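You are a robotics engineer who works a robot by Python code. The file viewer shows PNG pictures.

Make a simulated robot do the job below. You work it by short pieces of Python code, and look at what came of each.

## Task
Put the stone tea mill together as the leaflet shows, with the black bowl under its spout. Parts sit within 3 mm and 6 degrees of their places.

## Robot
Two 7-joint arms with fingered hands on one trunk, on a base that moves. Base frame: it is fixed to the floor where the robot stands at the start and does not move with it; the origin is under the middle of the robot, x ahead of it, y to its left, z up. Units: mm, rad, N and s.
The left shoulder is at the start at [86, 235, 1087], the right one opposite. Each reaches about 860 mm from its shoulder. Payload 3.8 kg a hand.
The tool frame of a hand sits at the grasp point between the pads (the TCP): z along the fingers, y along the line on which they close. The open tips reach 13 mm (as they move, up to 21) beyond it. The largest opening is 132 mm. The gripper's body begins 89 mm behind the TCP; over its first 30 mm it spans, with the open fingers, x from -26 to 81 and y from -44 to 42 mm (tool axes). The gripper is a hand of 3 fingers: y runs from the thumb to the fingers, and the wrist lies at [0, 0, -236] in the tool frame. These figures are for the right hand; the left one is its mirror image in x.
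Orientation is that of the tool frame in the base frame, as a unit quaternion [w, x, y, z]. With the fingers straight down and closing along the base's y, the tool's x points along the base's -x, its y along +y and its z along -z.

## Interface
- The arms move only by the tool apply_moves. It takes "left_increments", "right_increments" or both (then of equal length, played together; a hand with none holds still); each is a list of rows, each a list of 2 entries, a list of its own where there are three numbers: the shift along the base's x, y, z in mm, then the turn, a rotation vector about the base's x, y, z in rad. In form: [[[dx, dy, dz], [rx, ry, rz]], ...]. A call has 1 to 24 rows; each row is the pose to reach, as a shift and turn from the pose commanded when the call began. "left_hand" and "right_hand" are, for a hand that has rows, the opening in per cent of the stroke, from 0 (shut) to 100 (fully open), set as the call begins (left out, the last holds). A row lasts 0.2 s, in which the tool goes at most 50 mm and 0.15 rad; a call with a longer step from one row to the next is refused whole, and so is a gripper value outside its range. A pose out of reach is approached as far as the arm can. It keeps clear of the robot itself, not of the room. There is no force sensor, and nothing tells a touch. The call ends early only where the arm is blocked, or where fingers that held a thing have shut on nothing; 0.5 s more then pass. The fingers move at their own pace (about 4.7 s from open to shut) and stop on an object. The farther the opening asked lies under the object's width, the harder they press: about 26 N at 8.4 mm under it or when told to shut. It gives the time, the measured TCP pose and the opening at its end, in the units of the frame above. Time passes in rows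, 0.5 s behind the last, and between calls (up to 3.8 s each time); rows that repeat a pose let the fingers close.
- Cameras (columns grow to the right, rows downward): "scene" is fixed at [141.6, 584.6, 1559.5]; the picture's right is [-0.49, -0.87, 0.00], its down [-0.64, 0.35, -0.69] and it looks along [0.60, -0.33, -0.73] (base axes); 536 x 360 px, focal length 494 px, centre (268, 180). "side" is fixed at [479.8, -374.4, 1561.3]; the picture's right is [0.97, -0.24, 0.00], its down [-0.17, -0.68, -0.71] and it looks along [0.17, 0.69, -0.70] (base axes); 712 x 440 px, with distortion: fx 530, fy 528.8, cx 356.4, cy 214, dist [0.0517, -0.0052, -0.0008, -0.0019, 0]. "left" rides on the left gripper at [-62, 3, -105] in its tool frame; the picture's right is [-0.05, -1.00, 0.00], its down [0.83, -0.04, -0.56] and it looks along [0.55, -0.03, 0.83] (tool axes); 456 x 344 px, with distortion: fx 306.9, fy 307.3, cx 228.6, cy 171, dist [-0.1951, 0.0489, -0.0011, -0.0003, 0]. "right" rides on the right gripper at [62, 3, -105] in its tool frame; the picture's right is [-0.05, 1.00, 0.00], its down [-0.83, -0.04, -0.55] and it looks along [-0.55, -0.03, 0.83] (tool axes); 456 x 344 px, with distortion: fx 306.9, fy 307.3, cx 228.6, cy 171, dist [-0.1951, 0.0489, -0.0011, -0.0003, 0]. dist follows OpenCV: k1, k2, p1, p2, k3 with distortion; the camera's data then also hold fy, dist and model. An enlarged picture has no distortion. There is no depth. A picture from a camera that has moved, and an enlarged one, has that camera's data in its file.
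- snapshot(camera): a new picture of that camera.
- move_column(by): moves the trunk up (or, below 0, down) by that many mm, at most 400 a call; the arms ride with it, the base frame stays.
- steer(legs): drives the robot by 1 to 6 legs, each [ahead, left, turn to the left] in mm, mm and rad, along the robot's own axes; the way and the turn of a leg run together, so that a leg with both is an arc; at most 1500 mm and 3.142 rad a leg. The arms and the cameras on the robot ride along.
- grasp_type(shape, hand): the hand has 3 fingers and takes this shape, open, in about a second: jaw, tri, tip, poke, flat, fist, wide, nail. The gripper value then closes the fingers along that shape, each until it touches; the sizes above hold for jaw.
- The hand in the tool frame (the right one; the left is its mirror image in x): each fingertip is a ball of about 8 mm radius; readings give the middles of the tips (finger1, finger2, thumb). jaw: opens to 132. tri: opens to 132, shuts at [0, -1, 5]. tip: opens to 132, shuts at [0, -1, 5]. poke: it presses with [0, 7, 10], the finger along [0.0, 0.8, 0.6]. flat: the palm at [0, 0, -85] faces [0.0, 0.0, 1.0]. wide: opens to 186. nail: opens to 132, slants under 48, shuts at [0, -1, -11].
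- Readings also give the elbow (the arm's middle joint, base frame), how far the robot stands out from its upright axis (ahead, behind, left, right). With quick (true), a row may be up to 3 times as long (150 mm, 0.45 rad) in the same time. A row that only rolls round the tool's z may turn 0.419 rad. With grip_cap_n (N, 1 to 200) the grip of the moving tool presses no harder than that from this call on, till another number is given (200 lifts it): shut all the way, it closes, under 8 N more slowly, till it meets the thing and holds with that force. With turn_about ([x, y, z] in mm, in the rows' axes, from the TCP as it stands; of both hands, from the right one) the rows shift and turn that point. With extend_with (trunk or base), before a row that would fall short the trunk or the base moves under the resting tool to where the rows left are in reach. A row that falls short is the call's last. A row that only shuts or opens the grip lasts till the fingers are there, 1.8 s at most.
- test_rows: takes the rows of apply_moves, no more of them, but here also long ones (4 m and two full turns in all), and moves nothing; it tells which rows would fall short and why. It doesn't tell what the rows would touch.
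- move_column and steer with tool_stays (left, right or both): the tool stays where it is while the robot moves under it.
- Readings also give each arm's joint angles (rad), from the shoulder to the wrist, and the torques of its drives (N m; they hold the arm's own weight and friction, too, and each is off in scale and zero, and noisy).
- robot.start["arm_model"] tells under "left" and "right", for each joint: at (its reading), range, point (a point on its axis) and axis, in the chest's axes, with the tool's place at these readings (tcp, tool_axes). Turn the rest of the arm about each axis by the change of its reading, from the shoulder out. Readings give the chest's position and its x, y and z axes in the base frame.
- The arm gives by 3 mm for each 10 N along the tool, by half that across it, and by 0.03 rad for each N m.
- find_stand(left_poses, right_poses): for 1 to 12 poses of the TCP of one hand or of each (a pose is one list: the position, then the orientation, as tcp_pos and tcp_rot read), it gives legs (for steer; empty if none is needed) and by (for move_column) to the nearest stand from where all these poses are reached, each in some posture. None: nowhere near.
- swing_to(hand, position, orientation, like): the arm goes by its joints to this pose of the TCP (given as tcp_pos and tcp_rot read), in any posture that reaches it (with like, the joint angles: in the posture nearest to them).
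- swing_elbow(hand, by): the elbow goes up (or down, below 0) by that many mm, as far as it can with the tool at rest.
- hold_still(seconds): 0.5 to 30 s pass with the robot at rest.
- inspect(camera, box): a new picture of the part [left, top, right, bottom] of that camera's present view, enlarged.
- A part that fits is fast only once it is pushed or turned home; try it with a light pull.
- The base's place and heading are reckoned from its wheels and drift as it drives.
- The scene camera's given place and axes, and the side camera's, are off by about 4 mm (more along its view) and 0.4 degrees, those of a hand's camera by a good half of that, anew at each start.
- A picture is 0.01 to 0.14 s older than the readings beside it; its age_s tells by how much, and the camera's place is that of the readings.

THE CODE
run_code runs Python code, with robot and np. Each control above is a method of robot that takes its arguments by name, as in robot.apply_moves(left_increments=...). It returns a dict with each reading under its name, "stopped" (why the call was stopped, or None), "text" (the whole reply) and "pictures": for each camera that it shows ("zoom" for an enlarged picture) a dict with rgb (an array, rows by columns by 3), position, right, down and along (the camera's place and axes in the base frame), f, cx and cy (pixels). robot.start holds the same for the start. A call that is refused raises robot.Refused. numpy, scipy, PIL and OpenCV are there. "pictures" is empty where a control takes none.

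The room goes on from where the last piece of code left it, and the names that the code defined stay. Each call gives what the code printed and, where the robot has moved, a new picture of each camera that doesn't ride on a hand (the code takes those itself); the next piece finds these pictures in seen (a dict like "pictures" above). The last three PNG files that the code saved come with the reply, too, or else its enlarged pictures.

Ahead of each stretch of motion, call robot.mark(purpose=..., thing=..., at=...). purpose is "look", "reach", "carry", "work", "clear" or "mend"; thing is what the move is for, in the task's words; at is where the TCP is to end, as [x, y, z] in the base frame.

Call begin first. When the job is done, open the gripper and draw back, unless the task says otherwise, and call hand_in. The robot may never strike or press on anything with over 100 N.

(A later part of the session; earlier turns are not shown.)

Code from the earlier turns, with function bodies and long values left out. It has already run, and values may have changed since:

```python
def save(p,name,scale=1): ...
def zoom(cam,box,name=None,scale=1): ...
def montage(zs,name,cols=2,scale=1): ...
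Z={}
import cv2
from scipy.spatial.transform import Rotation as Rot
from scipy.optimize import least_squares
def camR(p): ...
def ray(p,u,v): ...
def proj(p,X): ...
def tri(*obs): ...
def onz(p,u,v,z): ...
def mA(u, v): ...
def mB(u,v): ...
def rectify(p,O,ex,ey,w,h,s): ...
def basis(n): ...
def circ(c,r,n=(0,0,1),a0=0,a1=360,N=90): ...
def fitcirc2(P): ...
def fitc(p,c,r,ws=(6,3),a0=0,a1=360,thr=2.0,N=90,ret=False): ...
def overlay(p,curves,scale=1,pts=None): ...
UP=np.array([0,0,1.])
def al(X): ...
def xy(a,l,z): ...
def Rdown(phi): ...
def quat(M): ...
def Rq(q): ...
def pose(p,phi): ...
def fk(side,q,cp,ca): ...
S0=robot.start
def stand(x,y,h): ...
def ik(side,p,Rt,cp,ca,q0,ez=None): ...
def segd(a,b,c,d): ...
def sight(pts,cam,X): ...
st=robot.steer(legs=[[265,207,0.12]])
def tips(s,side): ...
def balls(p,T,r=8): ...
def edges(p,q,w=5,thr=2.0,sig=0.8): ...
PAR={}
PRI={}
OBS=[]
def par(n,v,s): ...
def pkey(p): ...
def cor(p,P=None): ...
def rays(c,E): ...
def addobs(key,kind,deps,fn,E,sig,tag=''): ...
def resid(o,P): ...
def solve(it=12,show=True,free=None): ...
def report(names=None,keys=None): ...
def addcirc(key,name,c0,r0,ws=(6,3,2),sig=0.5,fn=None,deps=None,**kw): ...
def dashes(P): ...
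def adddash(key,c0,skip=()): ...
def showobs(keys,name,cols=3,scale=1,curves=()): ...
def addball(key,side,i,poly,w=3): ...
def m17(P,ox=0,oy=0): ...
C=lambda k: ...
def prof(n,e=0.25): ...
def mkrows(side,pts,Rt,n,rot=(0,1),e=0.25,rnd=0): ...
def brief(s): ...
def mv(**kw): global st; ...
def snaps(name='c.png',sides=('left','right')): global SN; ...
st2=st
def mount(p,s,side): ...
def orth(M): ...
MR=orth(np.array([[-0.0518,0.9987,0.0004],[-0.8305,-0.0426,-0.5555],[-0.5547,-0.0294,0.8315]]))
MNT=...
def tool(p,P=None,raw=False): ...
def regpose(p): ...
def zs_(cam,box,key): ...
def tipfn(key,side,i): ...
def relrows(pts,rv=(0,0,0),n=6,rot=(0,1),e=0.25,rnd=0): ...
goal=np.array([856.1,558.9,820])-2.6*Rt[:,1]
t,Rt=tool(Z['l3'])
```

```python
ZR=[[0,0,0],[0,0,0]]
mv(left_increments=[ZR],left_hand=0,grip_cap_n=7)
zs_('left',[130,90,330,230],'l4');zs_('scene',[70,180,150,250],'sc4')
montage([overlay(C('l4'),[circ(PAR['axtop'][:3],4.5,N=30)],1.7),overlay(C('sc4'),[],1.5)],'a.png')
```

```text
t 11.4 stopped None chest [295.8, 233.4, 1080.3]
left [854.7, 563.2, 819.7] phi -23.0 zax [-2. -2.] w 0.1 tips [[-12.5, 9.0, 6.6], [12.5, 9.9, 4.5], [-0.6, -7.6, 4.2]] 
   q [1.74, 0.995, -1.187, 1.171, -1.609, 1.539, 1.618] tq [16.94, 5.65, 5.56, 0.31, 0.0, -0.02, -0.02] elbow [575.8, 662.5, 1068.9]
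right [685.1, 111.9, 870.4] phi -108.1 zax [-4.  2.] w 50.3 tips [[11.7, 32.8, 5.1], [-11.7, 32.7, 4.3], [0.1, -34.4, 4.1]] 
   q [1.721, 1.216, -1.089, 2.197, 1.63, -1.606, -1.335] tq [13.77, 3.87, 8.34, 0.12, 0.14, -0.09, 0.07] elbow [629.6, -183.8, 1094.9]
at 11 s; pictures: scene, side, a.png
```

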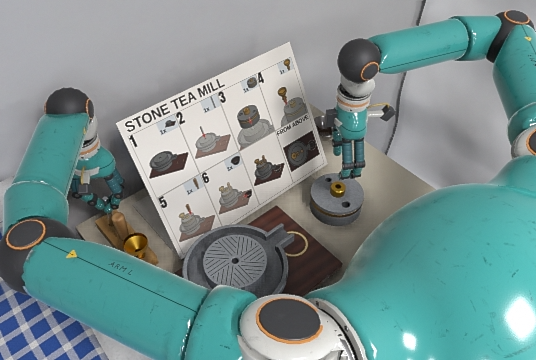

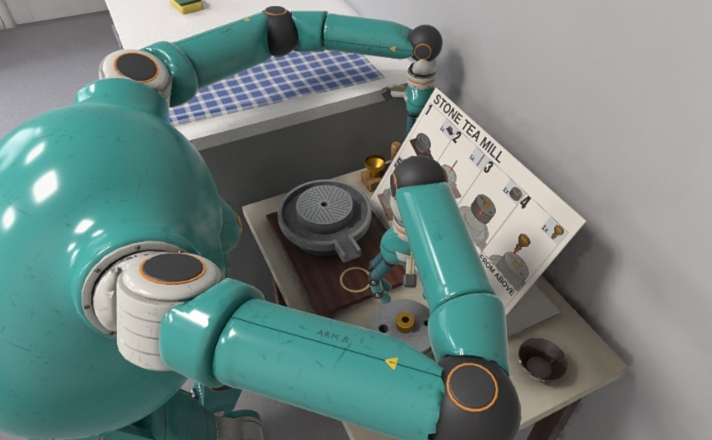

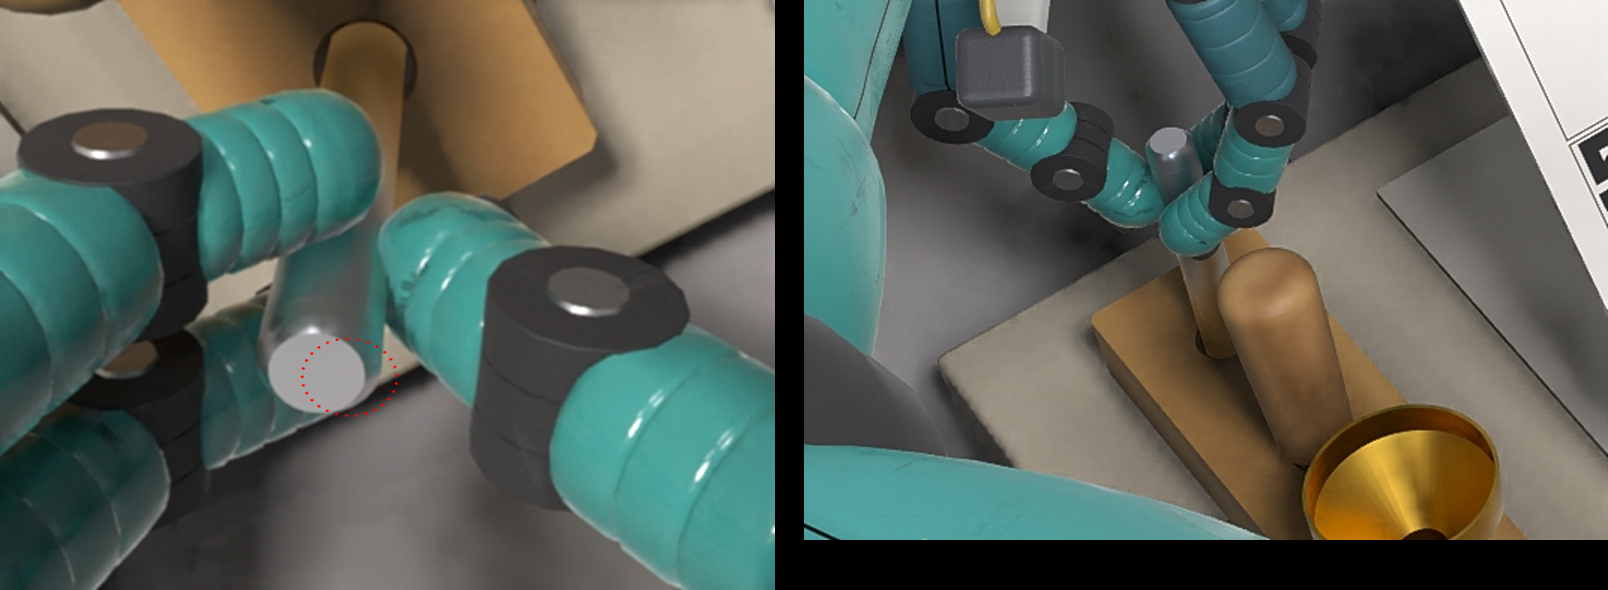

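```python
robot.mark(purpose='carry',thing='axle',at=[607,399,880])
mv(left_increments=relrows([[0,0,14]],n=3))
zs_('left',[130,90,330,230],'l5');zs_('scene',[70,180,150,250],'sc5')
montage([overlay(C('l5'),[],1.7),overlay(C('sc5'),[],1.5)],'a.png')
```

```text
t 12.5 stopped None chest [295.8, 233.4, 1080.3]
left [855.6, 564.2, 833.4] phi -23.0 zax [-2. -2.] w 0.1 tips [[-11.4, 7.8, 4.8], [12.2, 9.2, 6.1], [-0.5, -5.3, 5.2]] 
   q [1.759, 1.004, -1.18, 1.175, -1.602, 1.564, 1.618] tq [17.86, 6.3, 5.79, 0.3, 0.06, 0.15, -0.02] elbow [574.6, 663.7, 1075.9]
right [685.1, 111.9, 870.4] phi -108.1 zax [-4.  2.] w 50.3 tips [[11.7, 32.8, 5.1], [-11.7, 32.7, 4.3], [0.1, -34.4, 4.1]] 
   q [1.721, 1.216, -1.089, 2.197, 1.63, -1.606, -1.335] tq [13.3, 3.9, 8.25, 0.43, 0.17, -0.08, 0.11] elbow [629.6, -183.8, 1094.9]
at 12 s; pictures: scene, side, a.png
```

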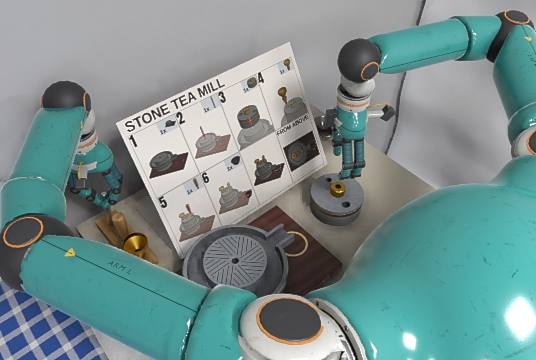

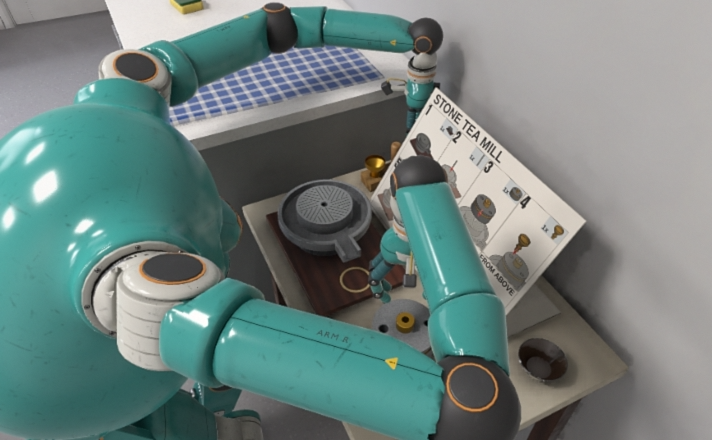

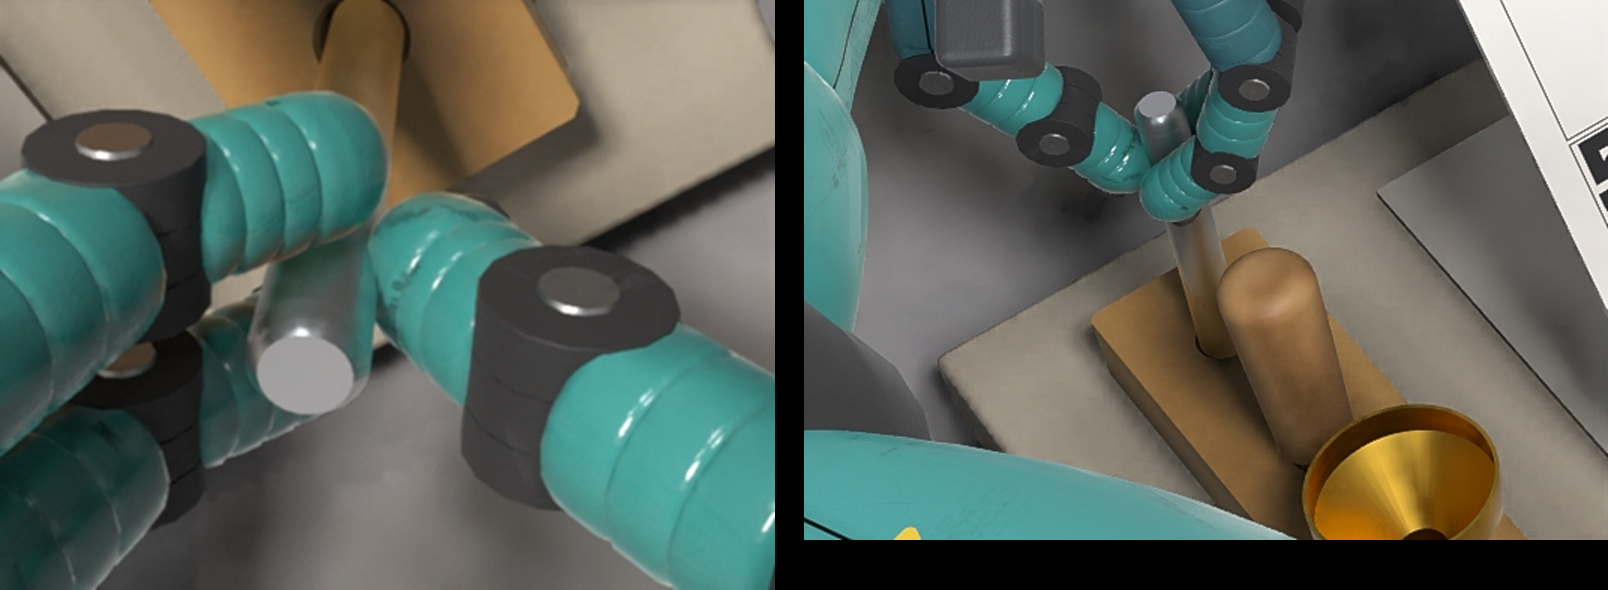

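```python
zs_('left',[130,90,330,230],'l5b');zs_('left',[180,110,270,210],'l5c');zs_('scene',[85,180,130,230],'sc5b')
montage([overlay(C('l5b'),[],1.7),overlay(C('l5c'),[],1.7),overlay(C('sc5b'),[],1.5)],'a.png')
def intool(key):
    p=Z[key];c=cor(p);t,Rt=tool(p);q=dict(c);R_=c['R']@Rt
    q.update(position=Rt.T@(c['position']-t),right=R_[0],down=R_[1],along=R_[2],R=R_);return q
for k,uv in [('l3',(353,375)),('l4',(317,374)),('l5',(305,376)),('l5b',(305,376))]:
    q=intool(k);print(k,fitc(q,onz(q,uv[0]/1.7,uv[1]/1.7,-14.3),4.5,(6,3,2),N=40))
```

```text
l3 (array([  0.19,   2.5 , -14.3 ]), np.float64(4.51), np.float64(0.03), 39)
l4 (array([  0.3 ,   5.91, -14.3 ]), np.float64(4.53), np.float64(0.04), 37)
l5 (array([  0.58,   6.98, -14.3 ]), np.float64(4.51), np.float64(0.05), 38)
l5b (array([  0.58,   6.98, -14.3 ]), np.float64(4.51), np.float64(0.04), 38)
at 12 s; pictures: a.png
```

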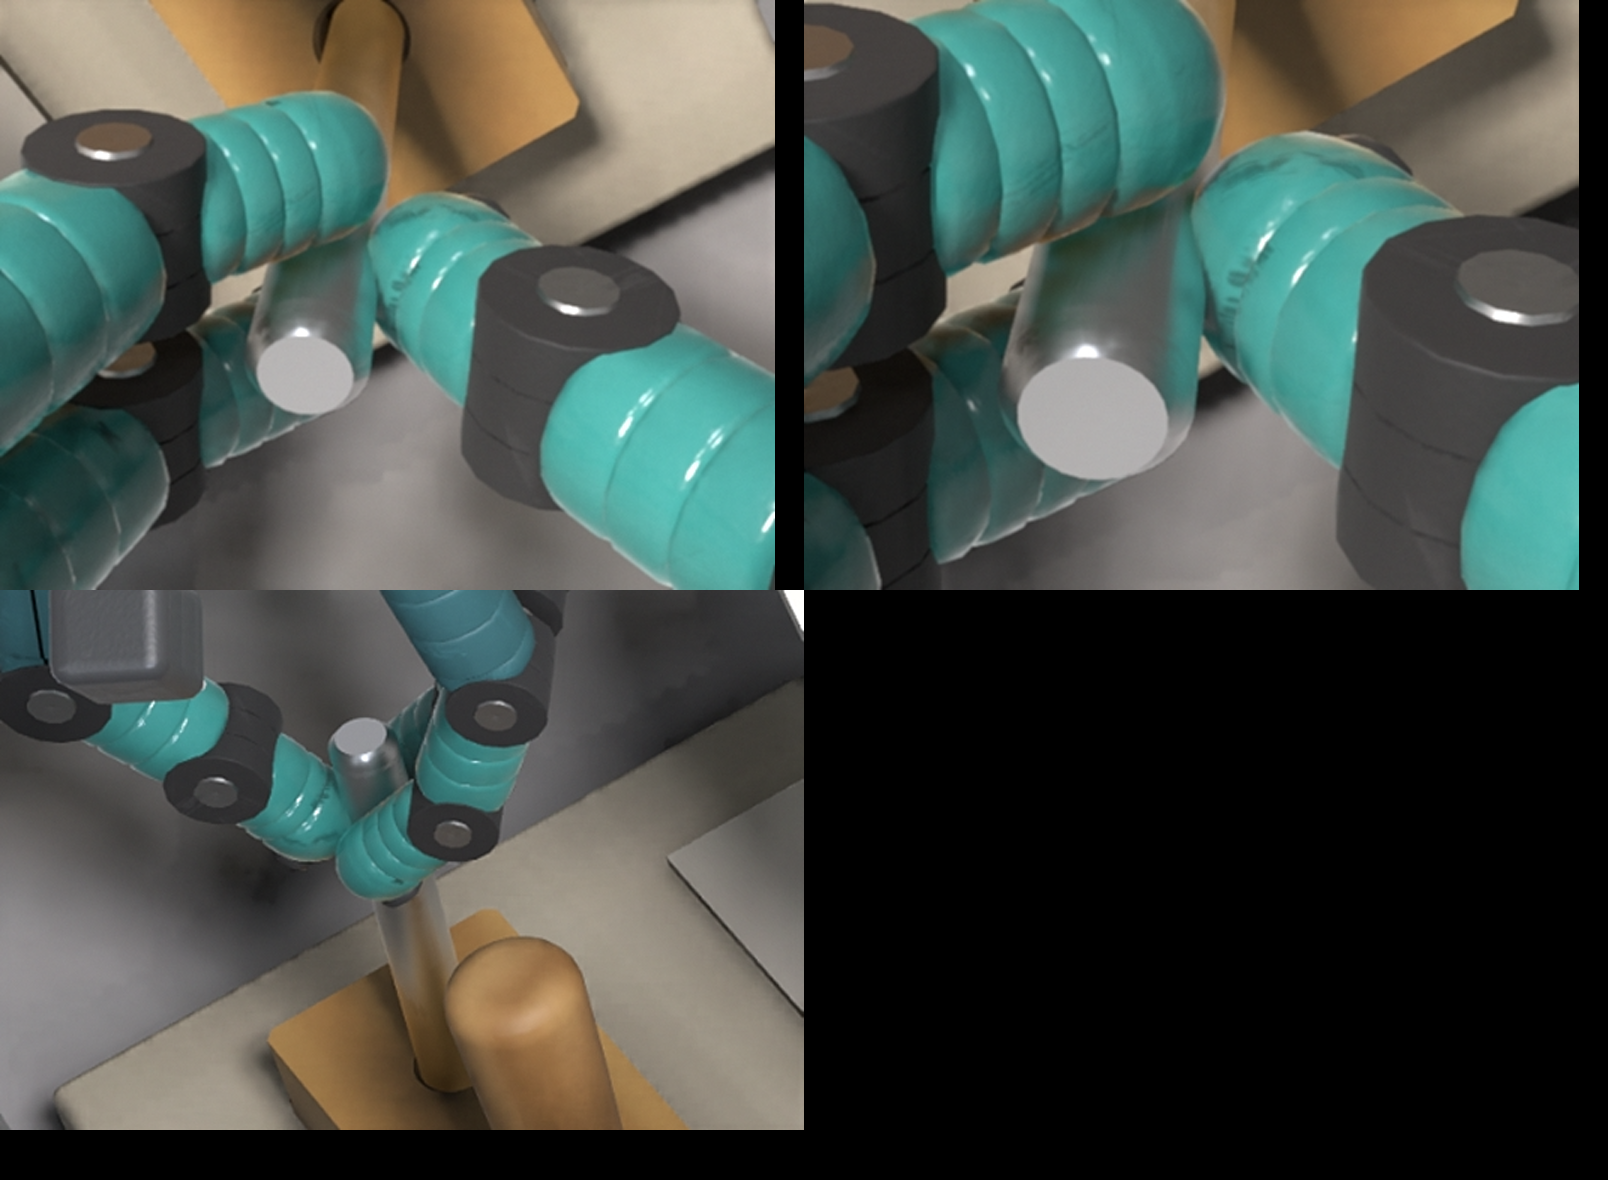

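```python
top=PAR['top'][:3].copy()
p0=np.array(st['left_tcp_pos'])
rows=mkrows('left',[[p0[0],p0[1],945],xy(825,368,945),top+[1,2,108]],None,18,rnd=30)
print(np.array([r[0] for r in rows]))
mv(left_increments=rows)
zs_('left',[130,30,330,230],'l6');zs_('scene',[170,170,290,300],'sc6');zs_('side',[275,120,375,240],'si6')
montage([overlay(C('l6'),[],1.7),overlay(C('sc6'),[],1.5),overlay(C('si6'),[],1.2)],'a.png')
```

```text
[[   0.     -0.      6.24]
 [   0.     -0.     19.06]
 [   0.     -0.     38.44]
 [   0.     -0.     64.4 ]
 [  -1.68   -0.44   92.24]
 [ -14.74   -3.85  108.31]
 [ -40.17  -10.5   111.6 ]
 [ -68.78  -17.98  111.6 ]
 [ -97.35  -25.52  111.59]
 [-123.46  -37.12  111.05]
 [-145.69  -55.11  109.65]
 [-165.64  -76.86  107.76]
 [-185.59  -98.6   105.87]
 [-205.55 -120.35  103.97]
 [-223.06 -139.44  102.31]
 [-236.14 -153.69  101.07]
 [-244.78 -163.11  100.25]
 [-249.   -167.71   99.85]]
t 16.4 stopped None chest [295.6, 233.3, 1080.5]
left [607.2, 394.3, 934.4] phi -23.0 zax [-2.  0.] w 0.1 tips [[-11.5, 6.1, 3.3], [11.8, 10.7, 6.3], [-0.5, -5.3, 5.2]] 
   q [1.916, 1.141, -1.058, 2.278, -1.323, 1.674, 2.655] tq [12.73, 2.95, 5.15, -1.81, 0.05, -0.02, -0.06] elbow [554.1, 689.3, 1135.6]
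right [685.1, 111.9, 870.4] phi -108.1 zax [-4.  2.] w 50.3 tips [[11.7, 32.8, 5.1], [-11.7, 32.7, 4.3], [0.1, -34.4, 4.1]] 
   q [1.721, 1.216, -1.091, 2.196, 1.63, -1.606, -1.335] tq [13.11, 4.79, 8.18, -0.07, 0.12, -0.04, 0.09] elbow [629.6, -183.8, 1094.9]
at 16 s; pictures: scene, side, a.png
```

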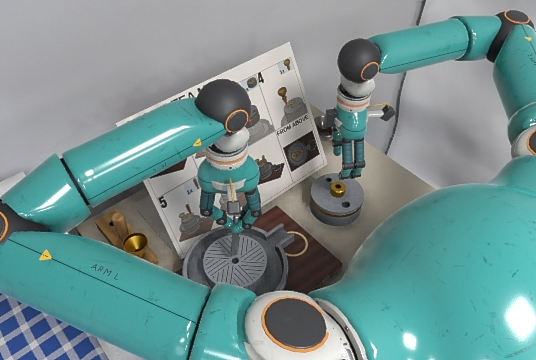

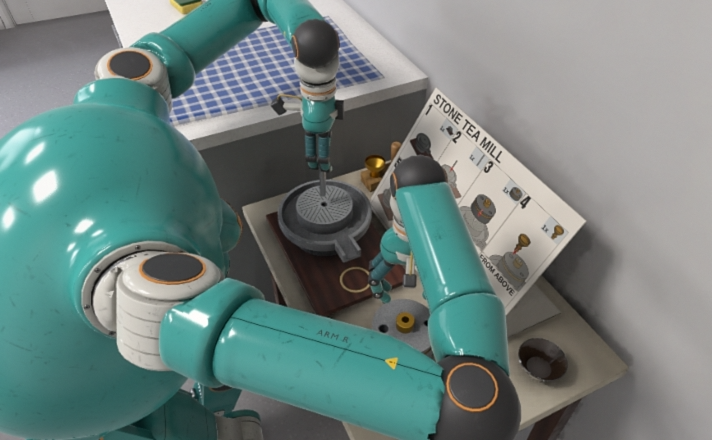

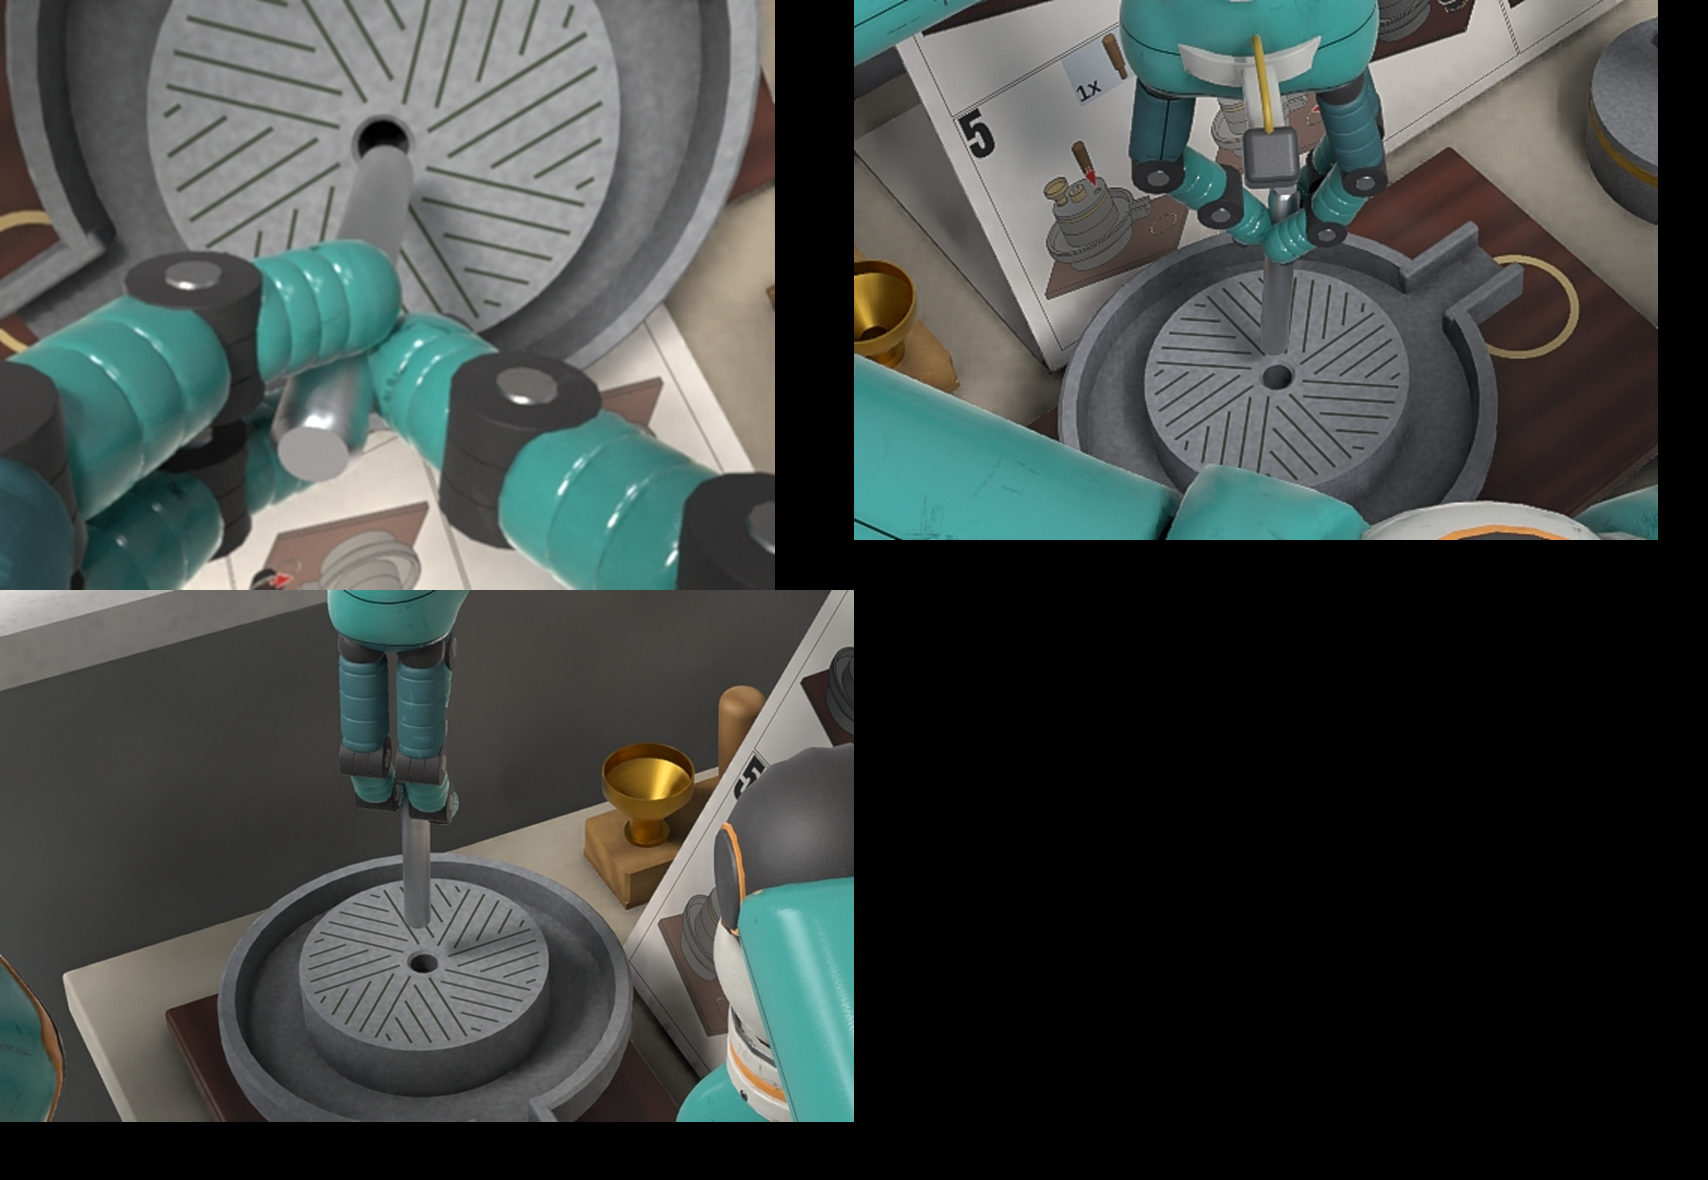

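```python
zs_('left',[190,60,270,130],'l6b');zs_('scene',[205,210,265,270],'sc6b');zs_('side',[290,150,360,215],'si6b');zs_('left',[135,0,320,160],'l6c')
c=addcirc('l6c','top',top,57,(6,3,2));print(c,adddash('l6c',c))
solve(5,show=False);report(['top','left',pkey(Z['l6'])],['l6'])
montage([overlay(C('l6b'),[],2),overlay(C('sc6b'),[],2)],'a.png');save(Z['si6b'],'b.png',2)
q=intool('l6');print(fitc(q,onz(q,313/1.7,455/1.7,-14.3),4.5,(6,3,2),N=40))
```

```text
(array([605.24, 394.9 , 825.25]), np.float64(57.1459845133208)) [0, 1, 2, 4, 5]
top [605.48 394.55 825.39  57.  ] +- [0.32 0.29 0.88 0.08]
left [ 0.17 -1.27  3.01 -2.32  0.72  1.21] +- [0.31 0.5  0.8  1.55 1.51 1.38]
pose_left_548.2_415.7_1039.9 [ 0.47 -0.21 -0.64  0.48 -0.24 -0.52] +- [0.38 0.36 0.37 1.11 1.09 1.16]
l6c/top:0.04(60) l6c/dash:0.04(5)
(array([  1.69,   8.54, -14.3 ]), np.float64(4.37), np.float64(0.12), 40)
at 16 s; pictures: b.png
```

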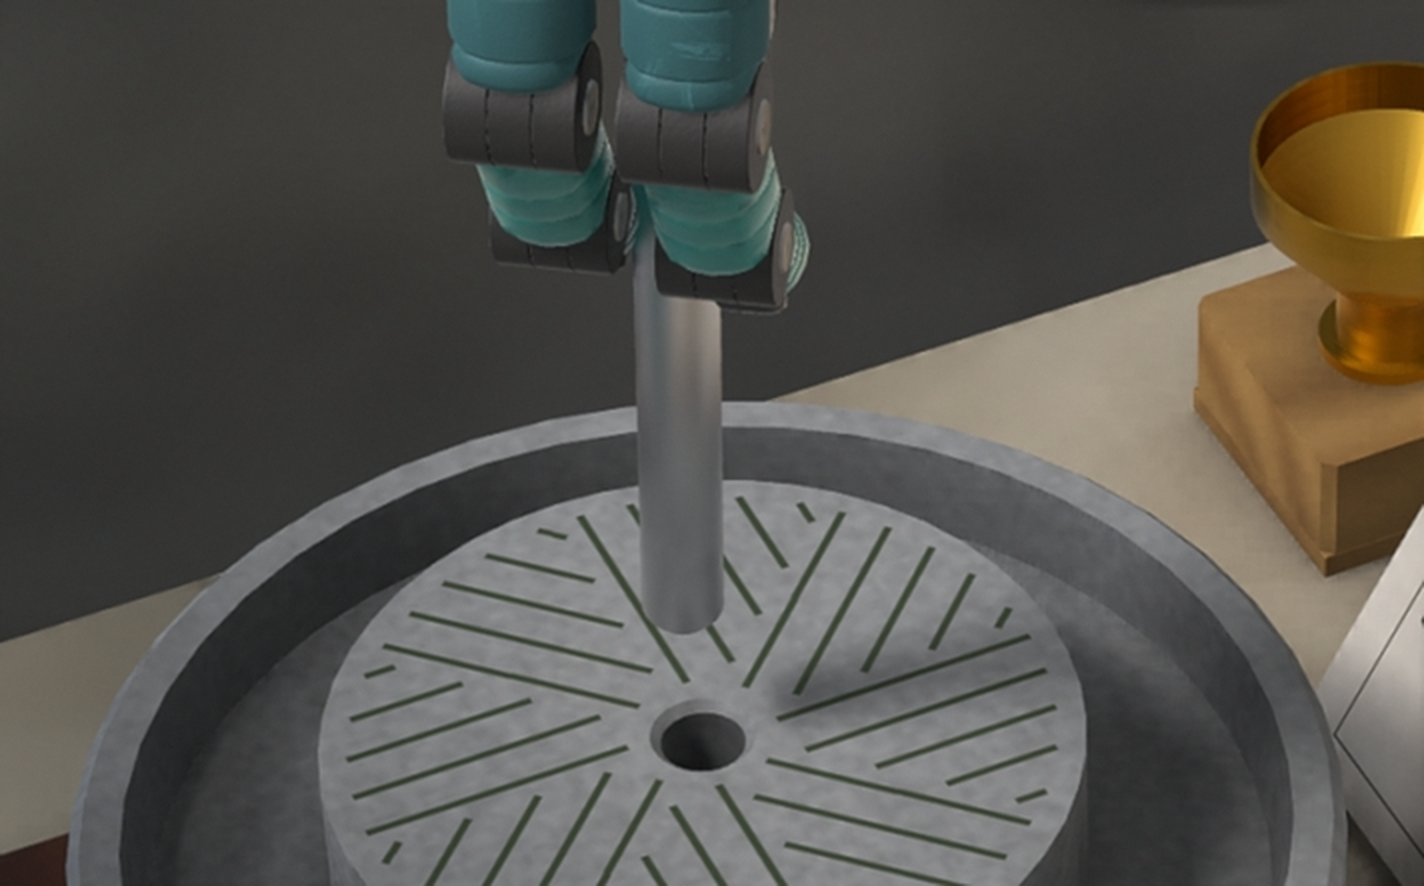

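```python
def lineedges(key,a,b,w=3,N=25,thr=1.5):
    return edges(Z[key],np.linspace(a,b,N),w,thr)
def silh(c,P0,u,r,s0,s1,N=25):
    out=[]
    v=c['position']-P0;v=v-u*(v@u);D=np.linalg.norm(v);v/=D;n=np.cross(u,v)
    for sg in (1,-1):
        o=r*(r/D*v+sg*np.sqrt(1-(r/D)**2)*n);out.append(P0+o+np.outer(np.linspace(s0,s1,N),u))
    return out
def uvec(x): u=np.array([x[0],x[1],1.]);return u/np.linalg.norm(u)
def cylres(c,E,P0,u,r):
    d=rays(c,E);n=np.cross(d,u);n/=np.linalg.norm(n,axis=1)[:,None];return np.abs(n@(P0-c['position']))-r
def fitcyl(data,x0,z0,r=None):
    def f(x): return np.concatenate([cylres(C(k),E,np.array([x[0],x[1],z0]),uvec(x[2:4]),x[4] if r is None else r) for k,E in data if len(E)])
    s=least_squares(f,x0,loss='soft_l1',f_scale=0.3,x_scale=[1,1,.02,.02,1]);s=least_squares(f,s.x,loss='cauchy',f_scale=0.1,x_scale=[1,1,.02,.02,1]);return s.x,np.median(np.abs(s.fun))
def trackcyl(spans,x,z0,ws=(5,3,2),r=None):
    for w in ws:
        data=[]
        for k,(s0,s1) in spans.items():
            c=C(k)
            for S in silh(c,np.array([x[0],x[1],z0]),uvec(x[2:4]),x[4],s0,s1): data.append((k,edges(Z[k],proj(c,S),w,1.5)))
        x,res=fitcyl(data,x,z0,r)
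    return x,res,data
data=[('si6b',lineedges('si6b',(318,160),(320.5,290))),('si6b',lineedges('si6b',(360,160),(361.5,290))),
 ('sc6',lineedges('sc6',((1265-854)/1.5,268/1.5),((1262-854)/1.5,340/1.5),2)),('sc6',lineedges('sc6',((1293-854)/1.5,268/1.5),((1289-854)/1.5,340/1.5),2)),
 ('l6',lineedges('l6',(338/1.7,232/1.7),(356/1.7,170/1.7))),('l6',lineedges('l6',(402/1.7,250/1.7),(413/1.7,180/1.7)))]
x,res=fitcyl(data,[604,395,0,-0.08,6],845);print(x,res)
x,res,data=trackcyl({'si6b':(8,55),'sc6b':(8,55),'l6b':(8,45)},x,845);print(np.round(x,4).tolist(),res)
def showcyl(keys,x,z0,s0,s1,name,scale=1.5,extra=(),data=(),cols=2):
    P0=np.array([x[0],x[1],z0]);u=uvec(x[2:4])
    montage([overlay(C(k),silh(C(k),P0,u,x[4],s0,s1,12)+list(extra),scale,np.vstack([E for kk,E in data if kk==k]+[np.zeros((1,2))])) for k in keys],name,cols)
u=uvec(x[2:4]);P0=np.array([x[0],x[1],845])
o,d=ray(C('l6'),313/1.7,455/1.7);s=np.linalg.lstsq(np.c_[u,-d],o-P0,rcond=None)[0];T=P0+s[0]*u;print('top',T,np.linalg.norm(T-o-s[1]*d))
showcyl(['l6b','sc6b','si6b'],x,845,0,90,'a.png',1.4,[circ(T-104*u,4.5,u,N=20),circ(top,8,N=24)],data)
print(tool(Z['l6']))
```

```text
[603.9  396.15   0.02  -0.09   5.99] 0.08546060075898465
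[604.0168, 396.5168, 0.0126, -0.1056, 5.9992] 0.06021912474368607
top [605.33 385.52 949.14] 0.118949390906991
(array([607.19, 394.07, 934.56]), array([[ 0.92, -0.39, -0.  ],
       [-0.39, -0.92, -0.  ],
       [-0.  ,  0.  , -1.  ]]))
at 16 s; pictures: a.png
```

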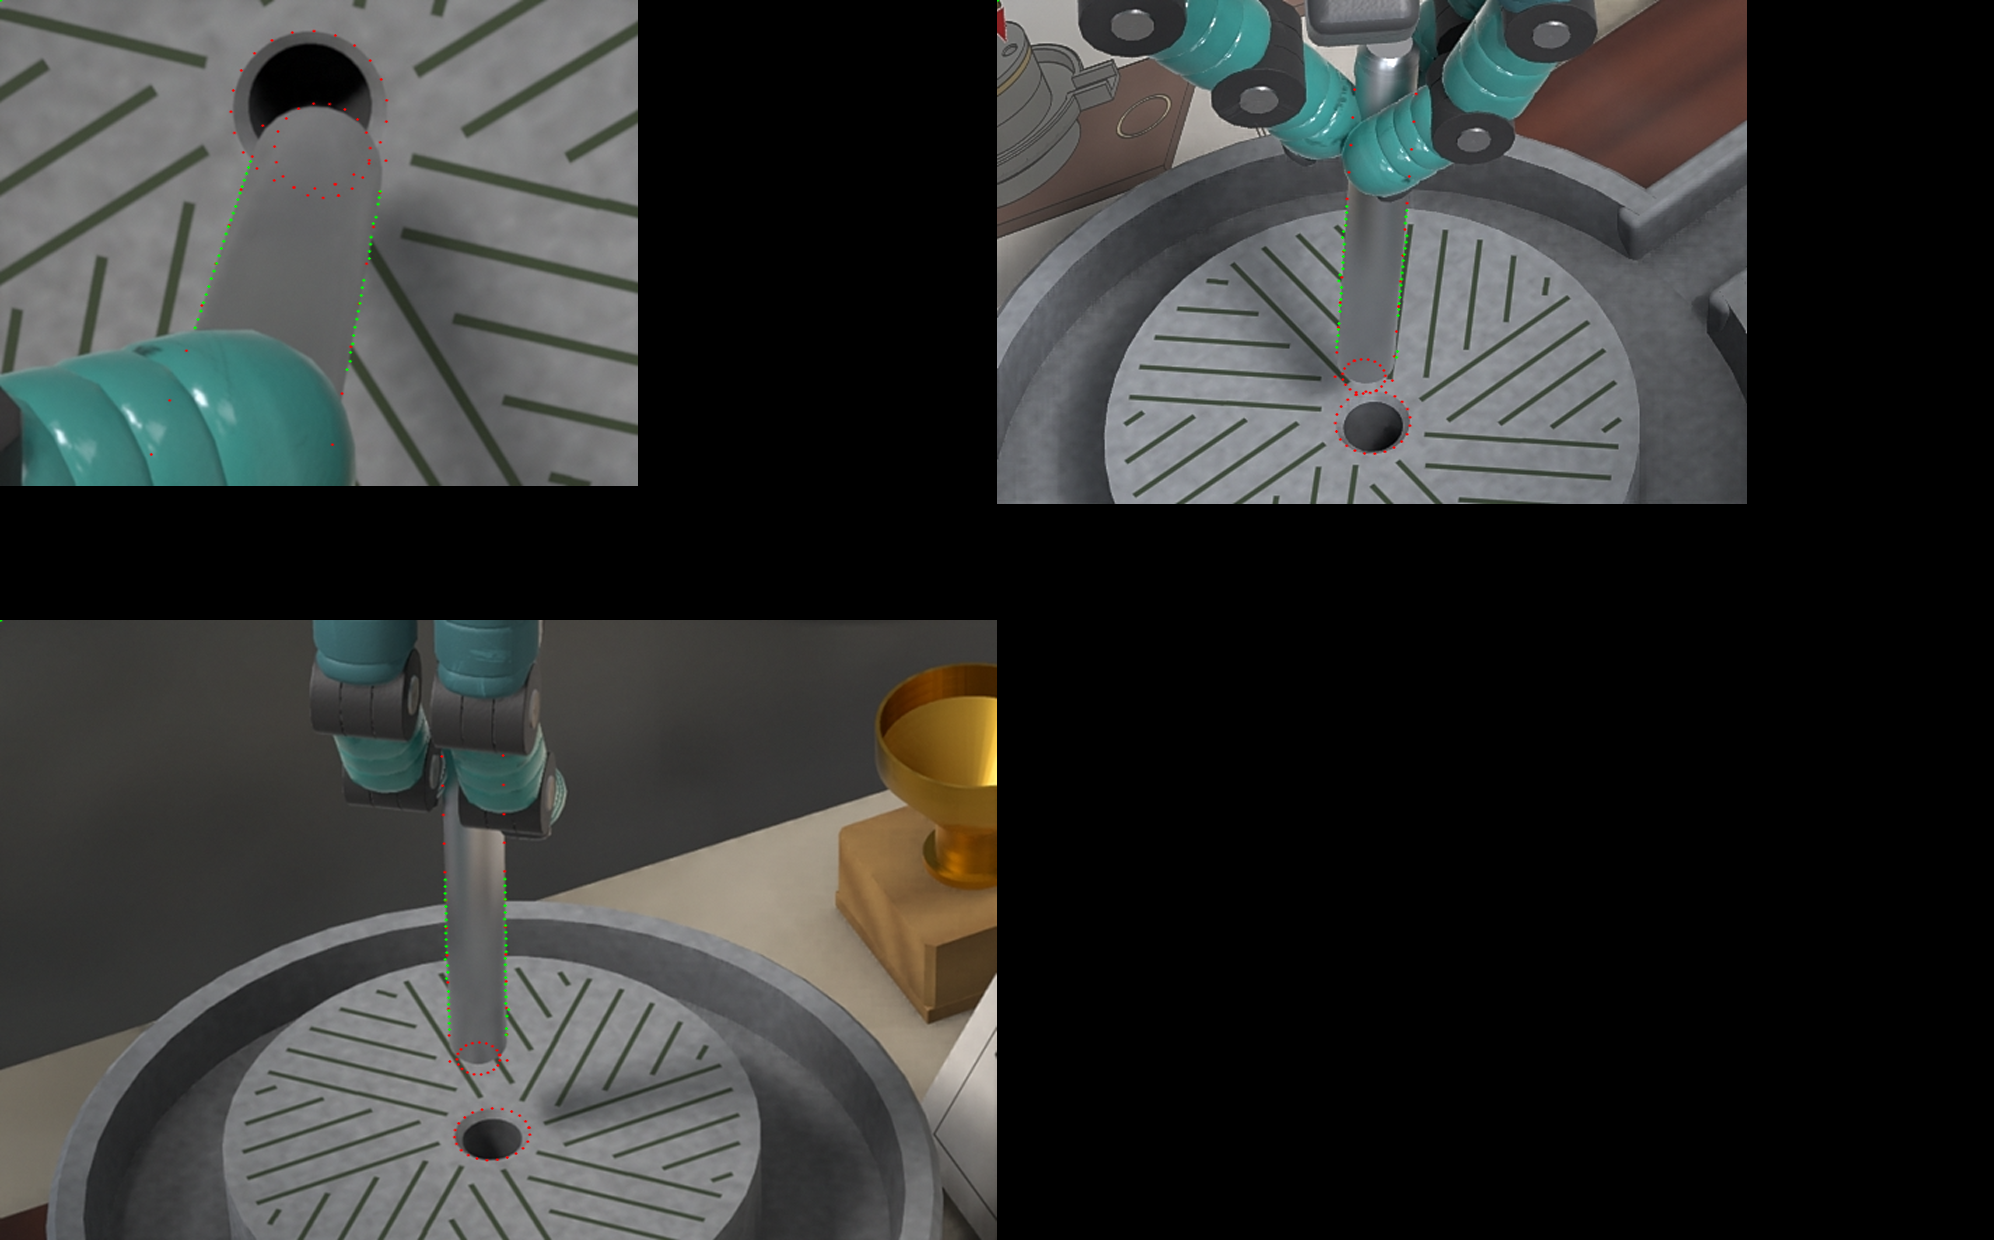

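```python
top=PAR['top'][:3].copy()
def upright(u):
    a=np.cross(u,UP);return a/np.linalg.norm(a)*np.arcsin(np.linalg.norm(a))
B=T-100*u;t,Rt=tool(Z['l6']);rv=upright(u);sh=top+[0,0,4]-B;print(B,sh,rv)
mv(left_increments=relrows([sh],rv,n=4),turn_about=[float(v) for v in B-t])
zs_('left',[180,60,280,210],'l7');zs_('scene',[205,215,265,275],'sc7');zs_('side',[290,155,360,220],'si7');zs_('left',[135,0,330,170],'l7c')
c=addcirc('l7c','top',top,57,(6,3,2));print(c,adddash('l7c',c))
solve(4,show=False);report(['top',pkey(Z['l7'])],['l7'])
x,res,data=trackcyl({'si7':(8,55),'sc7':(8,55),'l7':(8,40)},np.array([top[0],top[1],0,0,6]),top[2]+4,ws=(7,4,2));print(np.round(x,4).tolist(),res)
showcyl(['l7','sc7','si7'],x,top[2]+4,0,90,'a.png',1.3,[circ(top,8,N=24)],data)
```

```text
[604.08 396.02 849.7 ] [  1.41  -1.47 -20.31] [-0.11 -0.01  0.  ]
t 17.4 stopped None chest [295.6, 233.6, 1080.5]
left [607.7, 403.8, 912.7] phi -22.8 zax [  11. -106.] w 0.1 tips [[-11.5, 6.1, 3.3], [11.8, 10.7, 6.3], [-0.5, -5.3, 5.2]] 
   q [1.803, 1.243, -1.025, 2.327, -1.368, 1.55, 2.573] tq [11.92, 3.97, 5.45, -1.22, 0.04, -0.2, -0.07] elbow [527.5, 717.3, 1117.2]
right [685.2, 111.4, 870.8] phi -108.1 zax [-4.  2.] w 50.3 tips [[11.7, 32.8, 5.1], [-11.7, 32.7, 4.3], [0.1, -34.4, 4.1]] 
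   q [1.719, 1.218, -1.091, 2.197, 1.63, -1.606, -1.335] tq [13.64, 3.78, 8.01, 0.37, 0.15, -0.17, 0.08] elbow [629.6, -183.8, 1094.9]
(array([605.88, 395.44, 825.39]), np.float64(56.777336978874104)) [0, 1, 2, 4, 5]
top [605.58 394.67 825.21  57.  ] +- [0.29 0.27 0.86 0.08]
pose_left_548.7_434.8_1015.7 [-0.72  0.35 -0.67  0.42 -0.4  -0.57] +- [0.34 0.33 0.32 1.1  1.09 1.11]
l7c/top:0.05(54) l7c/dash:0.03(5)
[605.4619, 396.1203, 0.0017, -0.0073, 5.9628] 0.07865788185652223
at 17 s; pictures: scene, side, a.png
```

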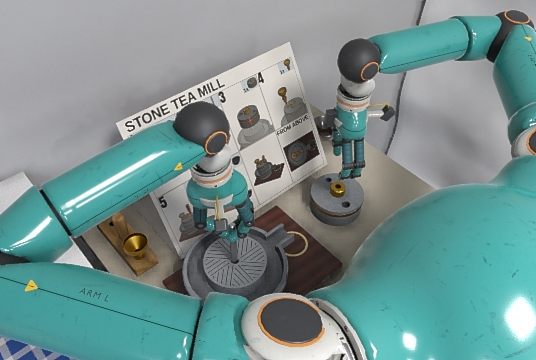

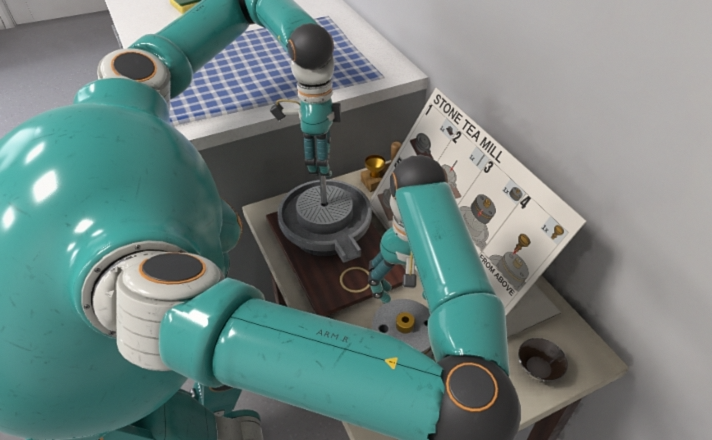

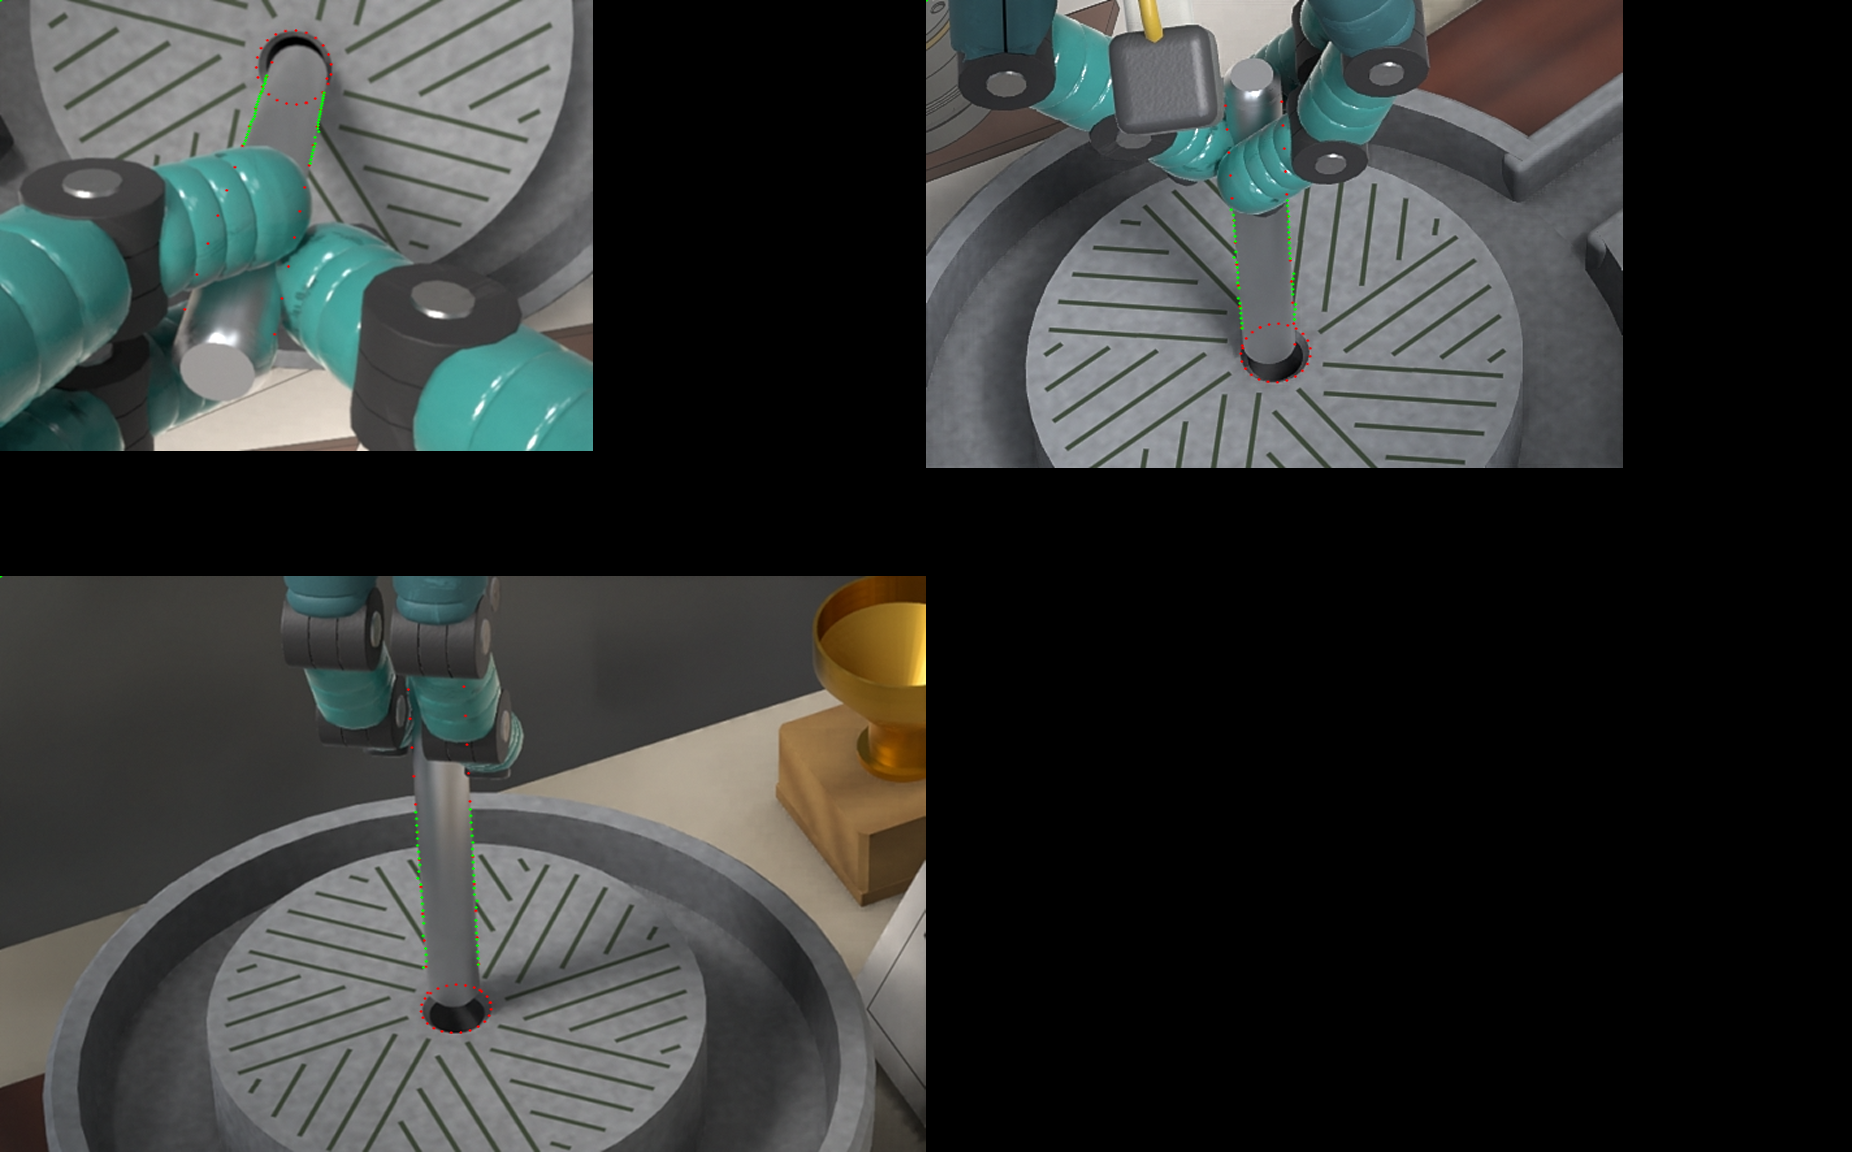

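```python
def axtop(keys,guess):
    ob=[]
    for k in keys:
        c=fitc(C(k),guess,4.5,(5,3,2),N=40);ob.append((C(k),*proj(C(k),c[0])[0]))
    return ob
def along(ob,P0,u):
    o,d=ray(*ob);s=np.linalg.lstsq(np.c_[u,-d],o-P0,rcond=None)[0];return P0+s[0]*u
P0=np.array([x[0],x[1],top[2]+4]);u=uvec(x[2:4])
print([along(o,P0,u) for o in axtop(['l7','sc7'],P0+100*u)])
q=intool('l7');print(fitc(q,[1.69,8.54,-14.3],4.5,(6,3,2),N=40))
top=PAR['top'][:3].copy()
rows=[[[0.1,-1.0,-2],[-.002,0,0]]]+[[[0.05,-0.85,z],[-.005,0,0]] for z in (-6,-11,-17,-23,-28,-32,-34)]
mv(left_increments=rows)
zs_('left',[135,30,330,210],'l8');zs_('scene',[205,215,265,275],'sc8');zs_('side',[290,155,360,220],'si8')
q=intool('l8');print(fitc(q,[1.69,8.54,-14.3],4.5,(6,3,2),N=40))
print([along(o,top,UP) for o in axtop(['l8','sc8'],top+[0,0,70])])
montage([overlay(C(k),[circ(top+[0,0,70],4.5,N=16)],1.3) for k in ['l8','sc8','si8']],'a.png')
```

```text
[array([605.63, 395.4 , 929.06]), array([605.63, 395.39, 929.12])]
(array([  1.69,   8.68, -14.3 ]), np.float64(4.33), np.float64(0.12), 38)
t 19.5 stopped None chest [295.6, 233.4, 1080.5]
left [608.2, 401.4, 880.3] phi -22.8 zax [  11. -106.] w 0.1 tips [[-11.5, 6.1, 3.3], [11.8, 10.7, 6.3], [-0.5, -5.3, 5.2]] 
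   q [1.735, 1.223, -1.066, 2.344, -1.47, 1.51, 2.581] tq [11.1, 3.99, 5.07, -0.46, -0.07, -0.14, 0.0] elbow [529.6, 716.6, 1100.3]
right [685.3, 111.2, 870.8] phi -108.1 zax [-4.  2.] w 50.3 tips [[11.7, 32.8, 5.1], [-11.7, 32.7, 4.3], [0.1, -34.4, 4.1]] 
   q [1.721, 1.216, -1.091, 2.196, 1.63, -1.606, -1.335] tq [13.46, 4.15, 8.03, 0.19, 0.16, -0.13, 0.07] elbow [629.6, -183.8, 1094.9]
(array([  1.9 ,   8.75, -14.3 ]), np.float64(4.42), np.float64(0.08), 38)
[array([605.58, 394.67, 896.81]), array([605.58, 394.67, 896.77])]
at 19 s; pictures: scene, side, a.png
```

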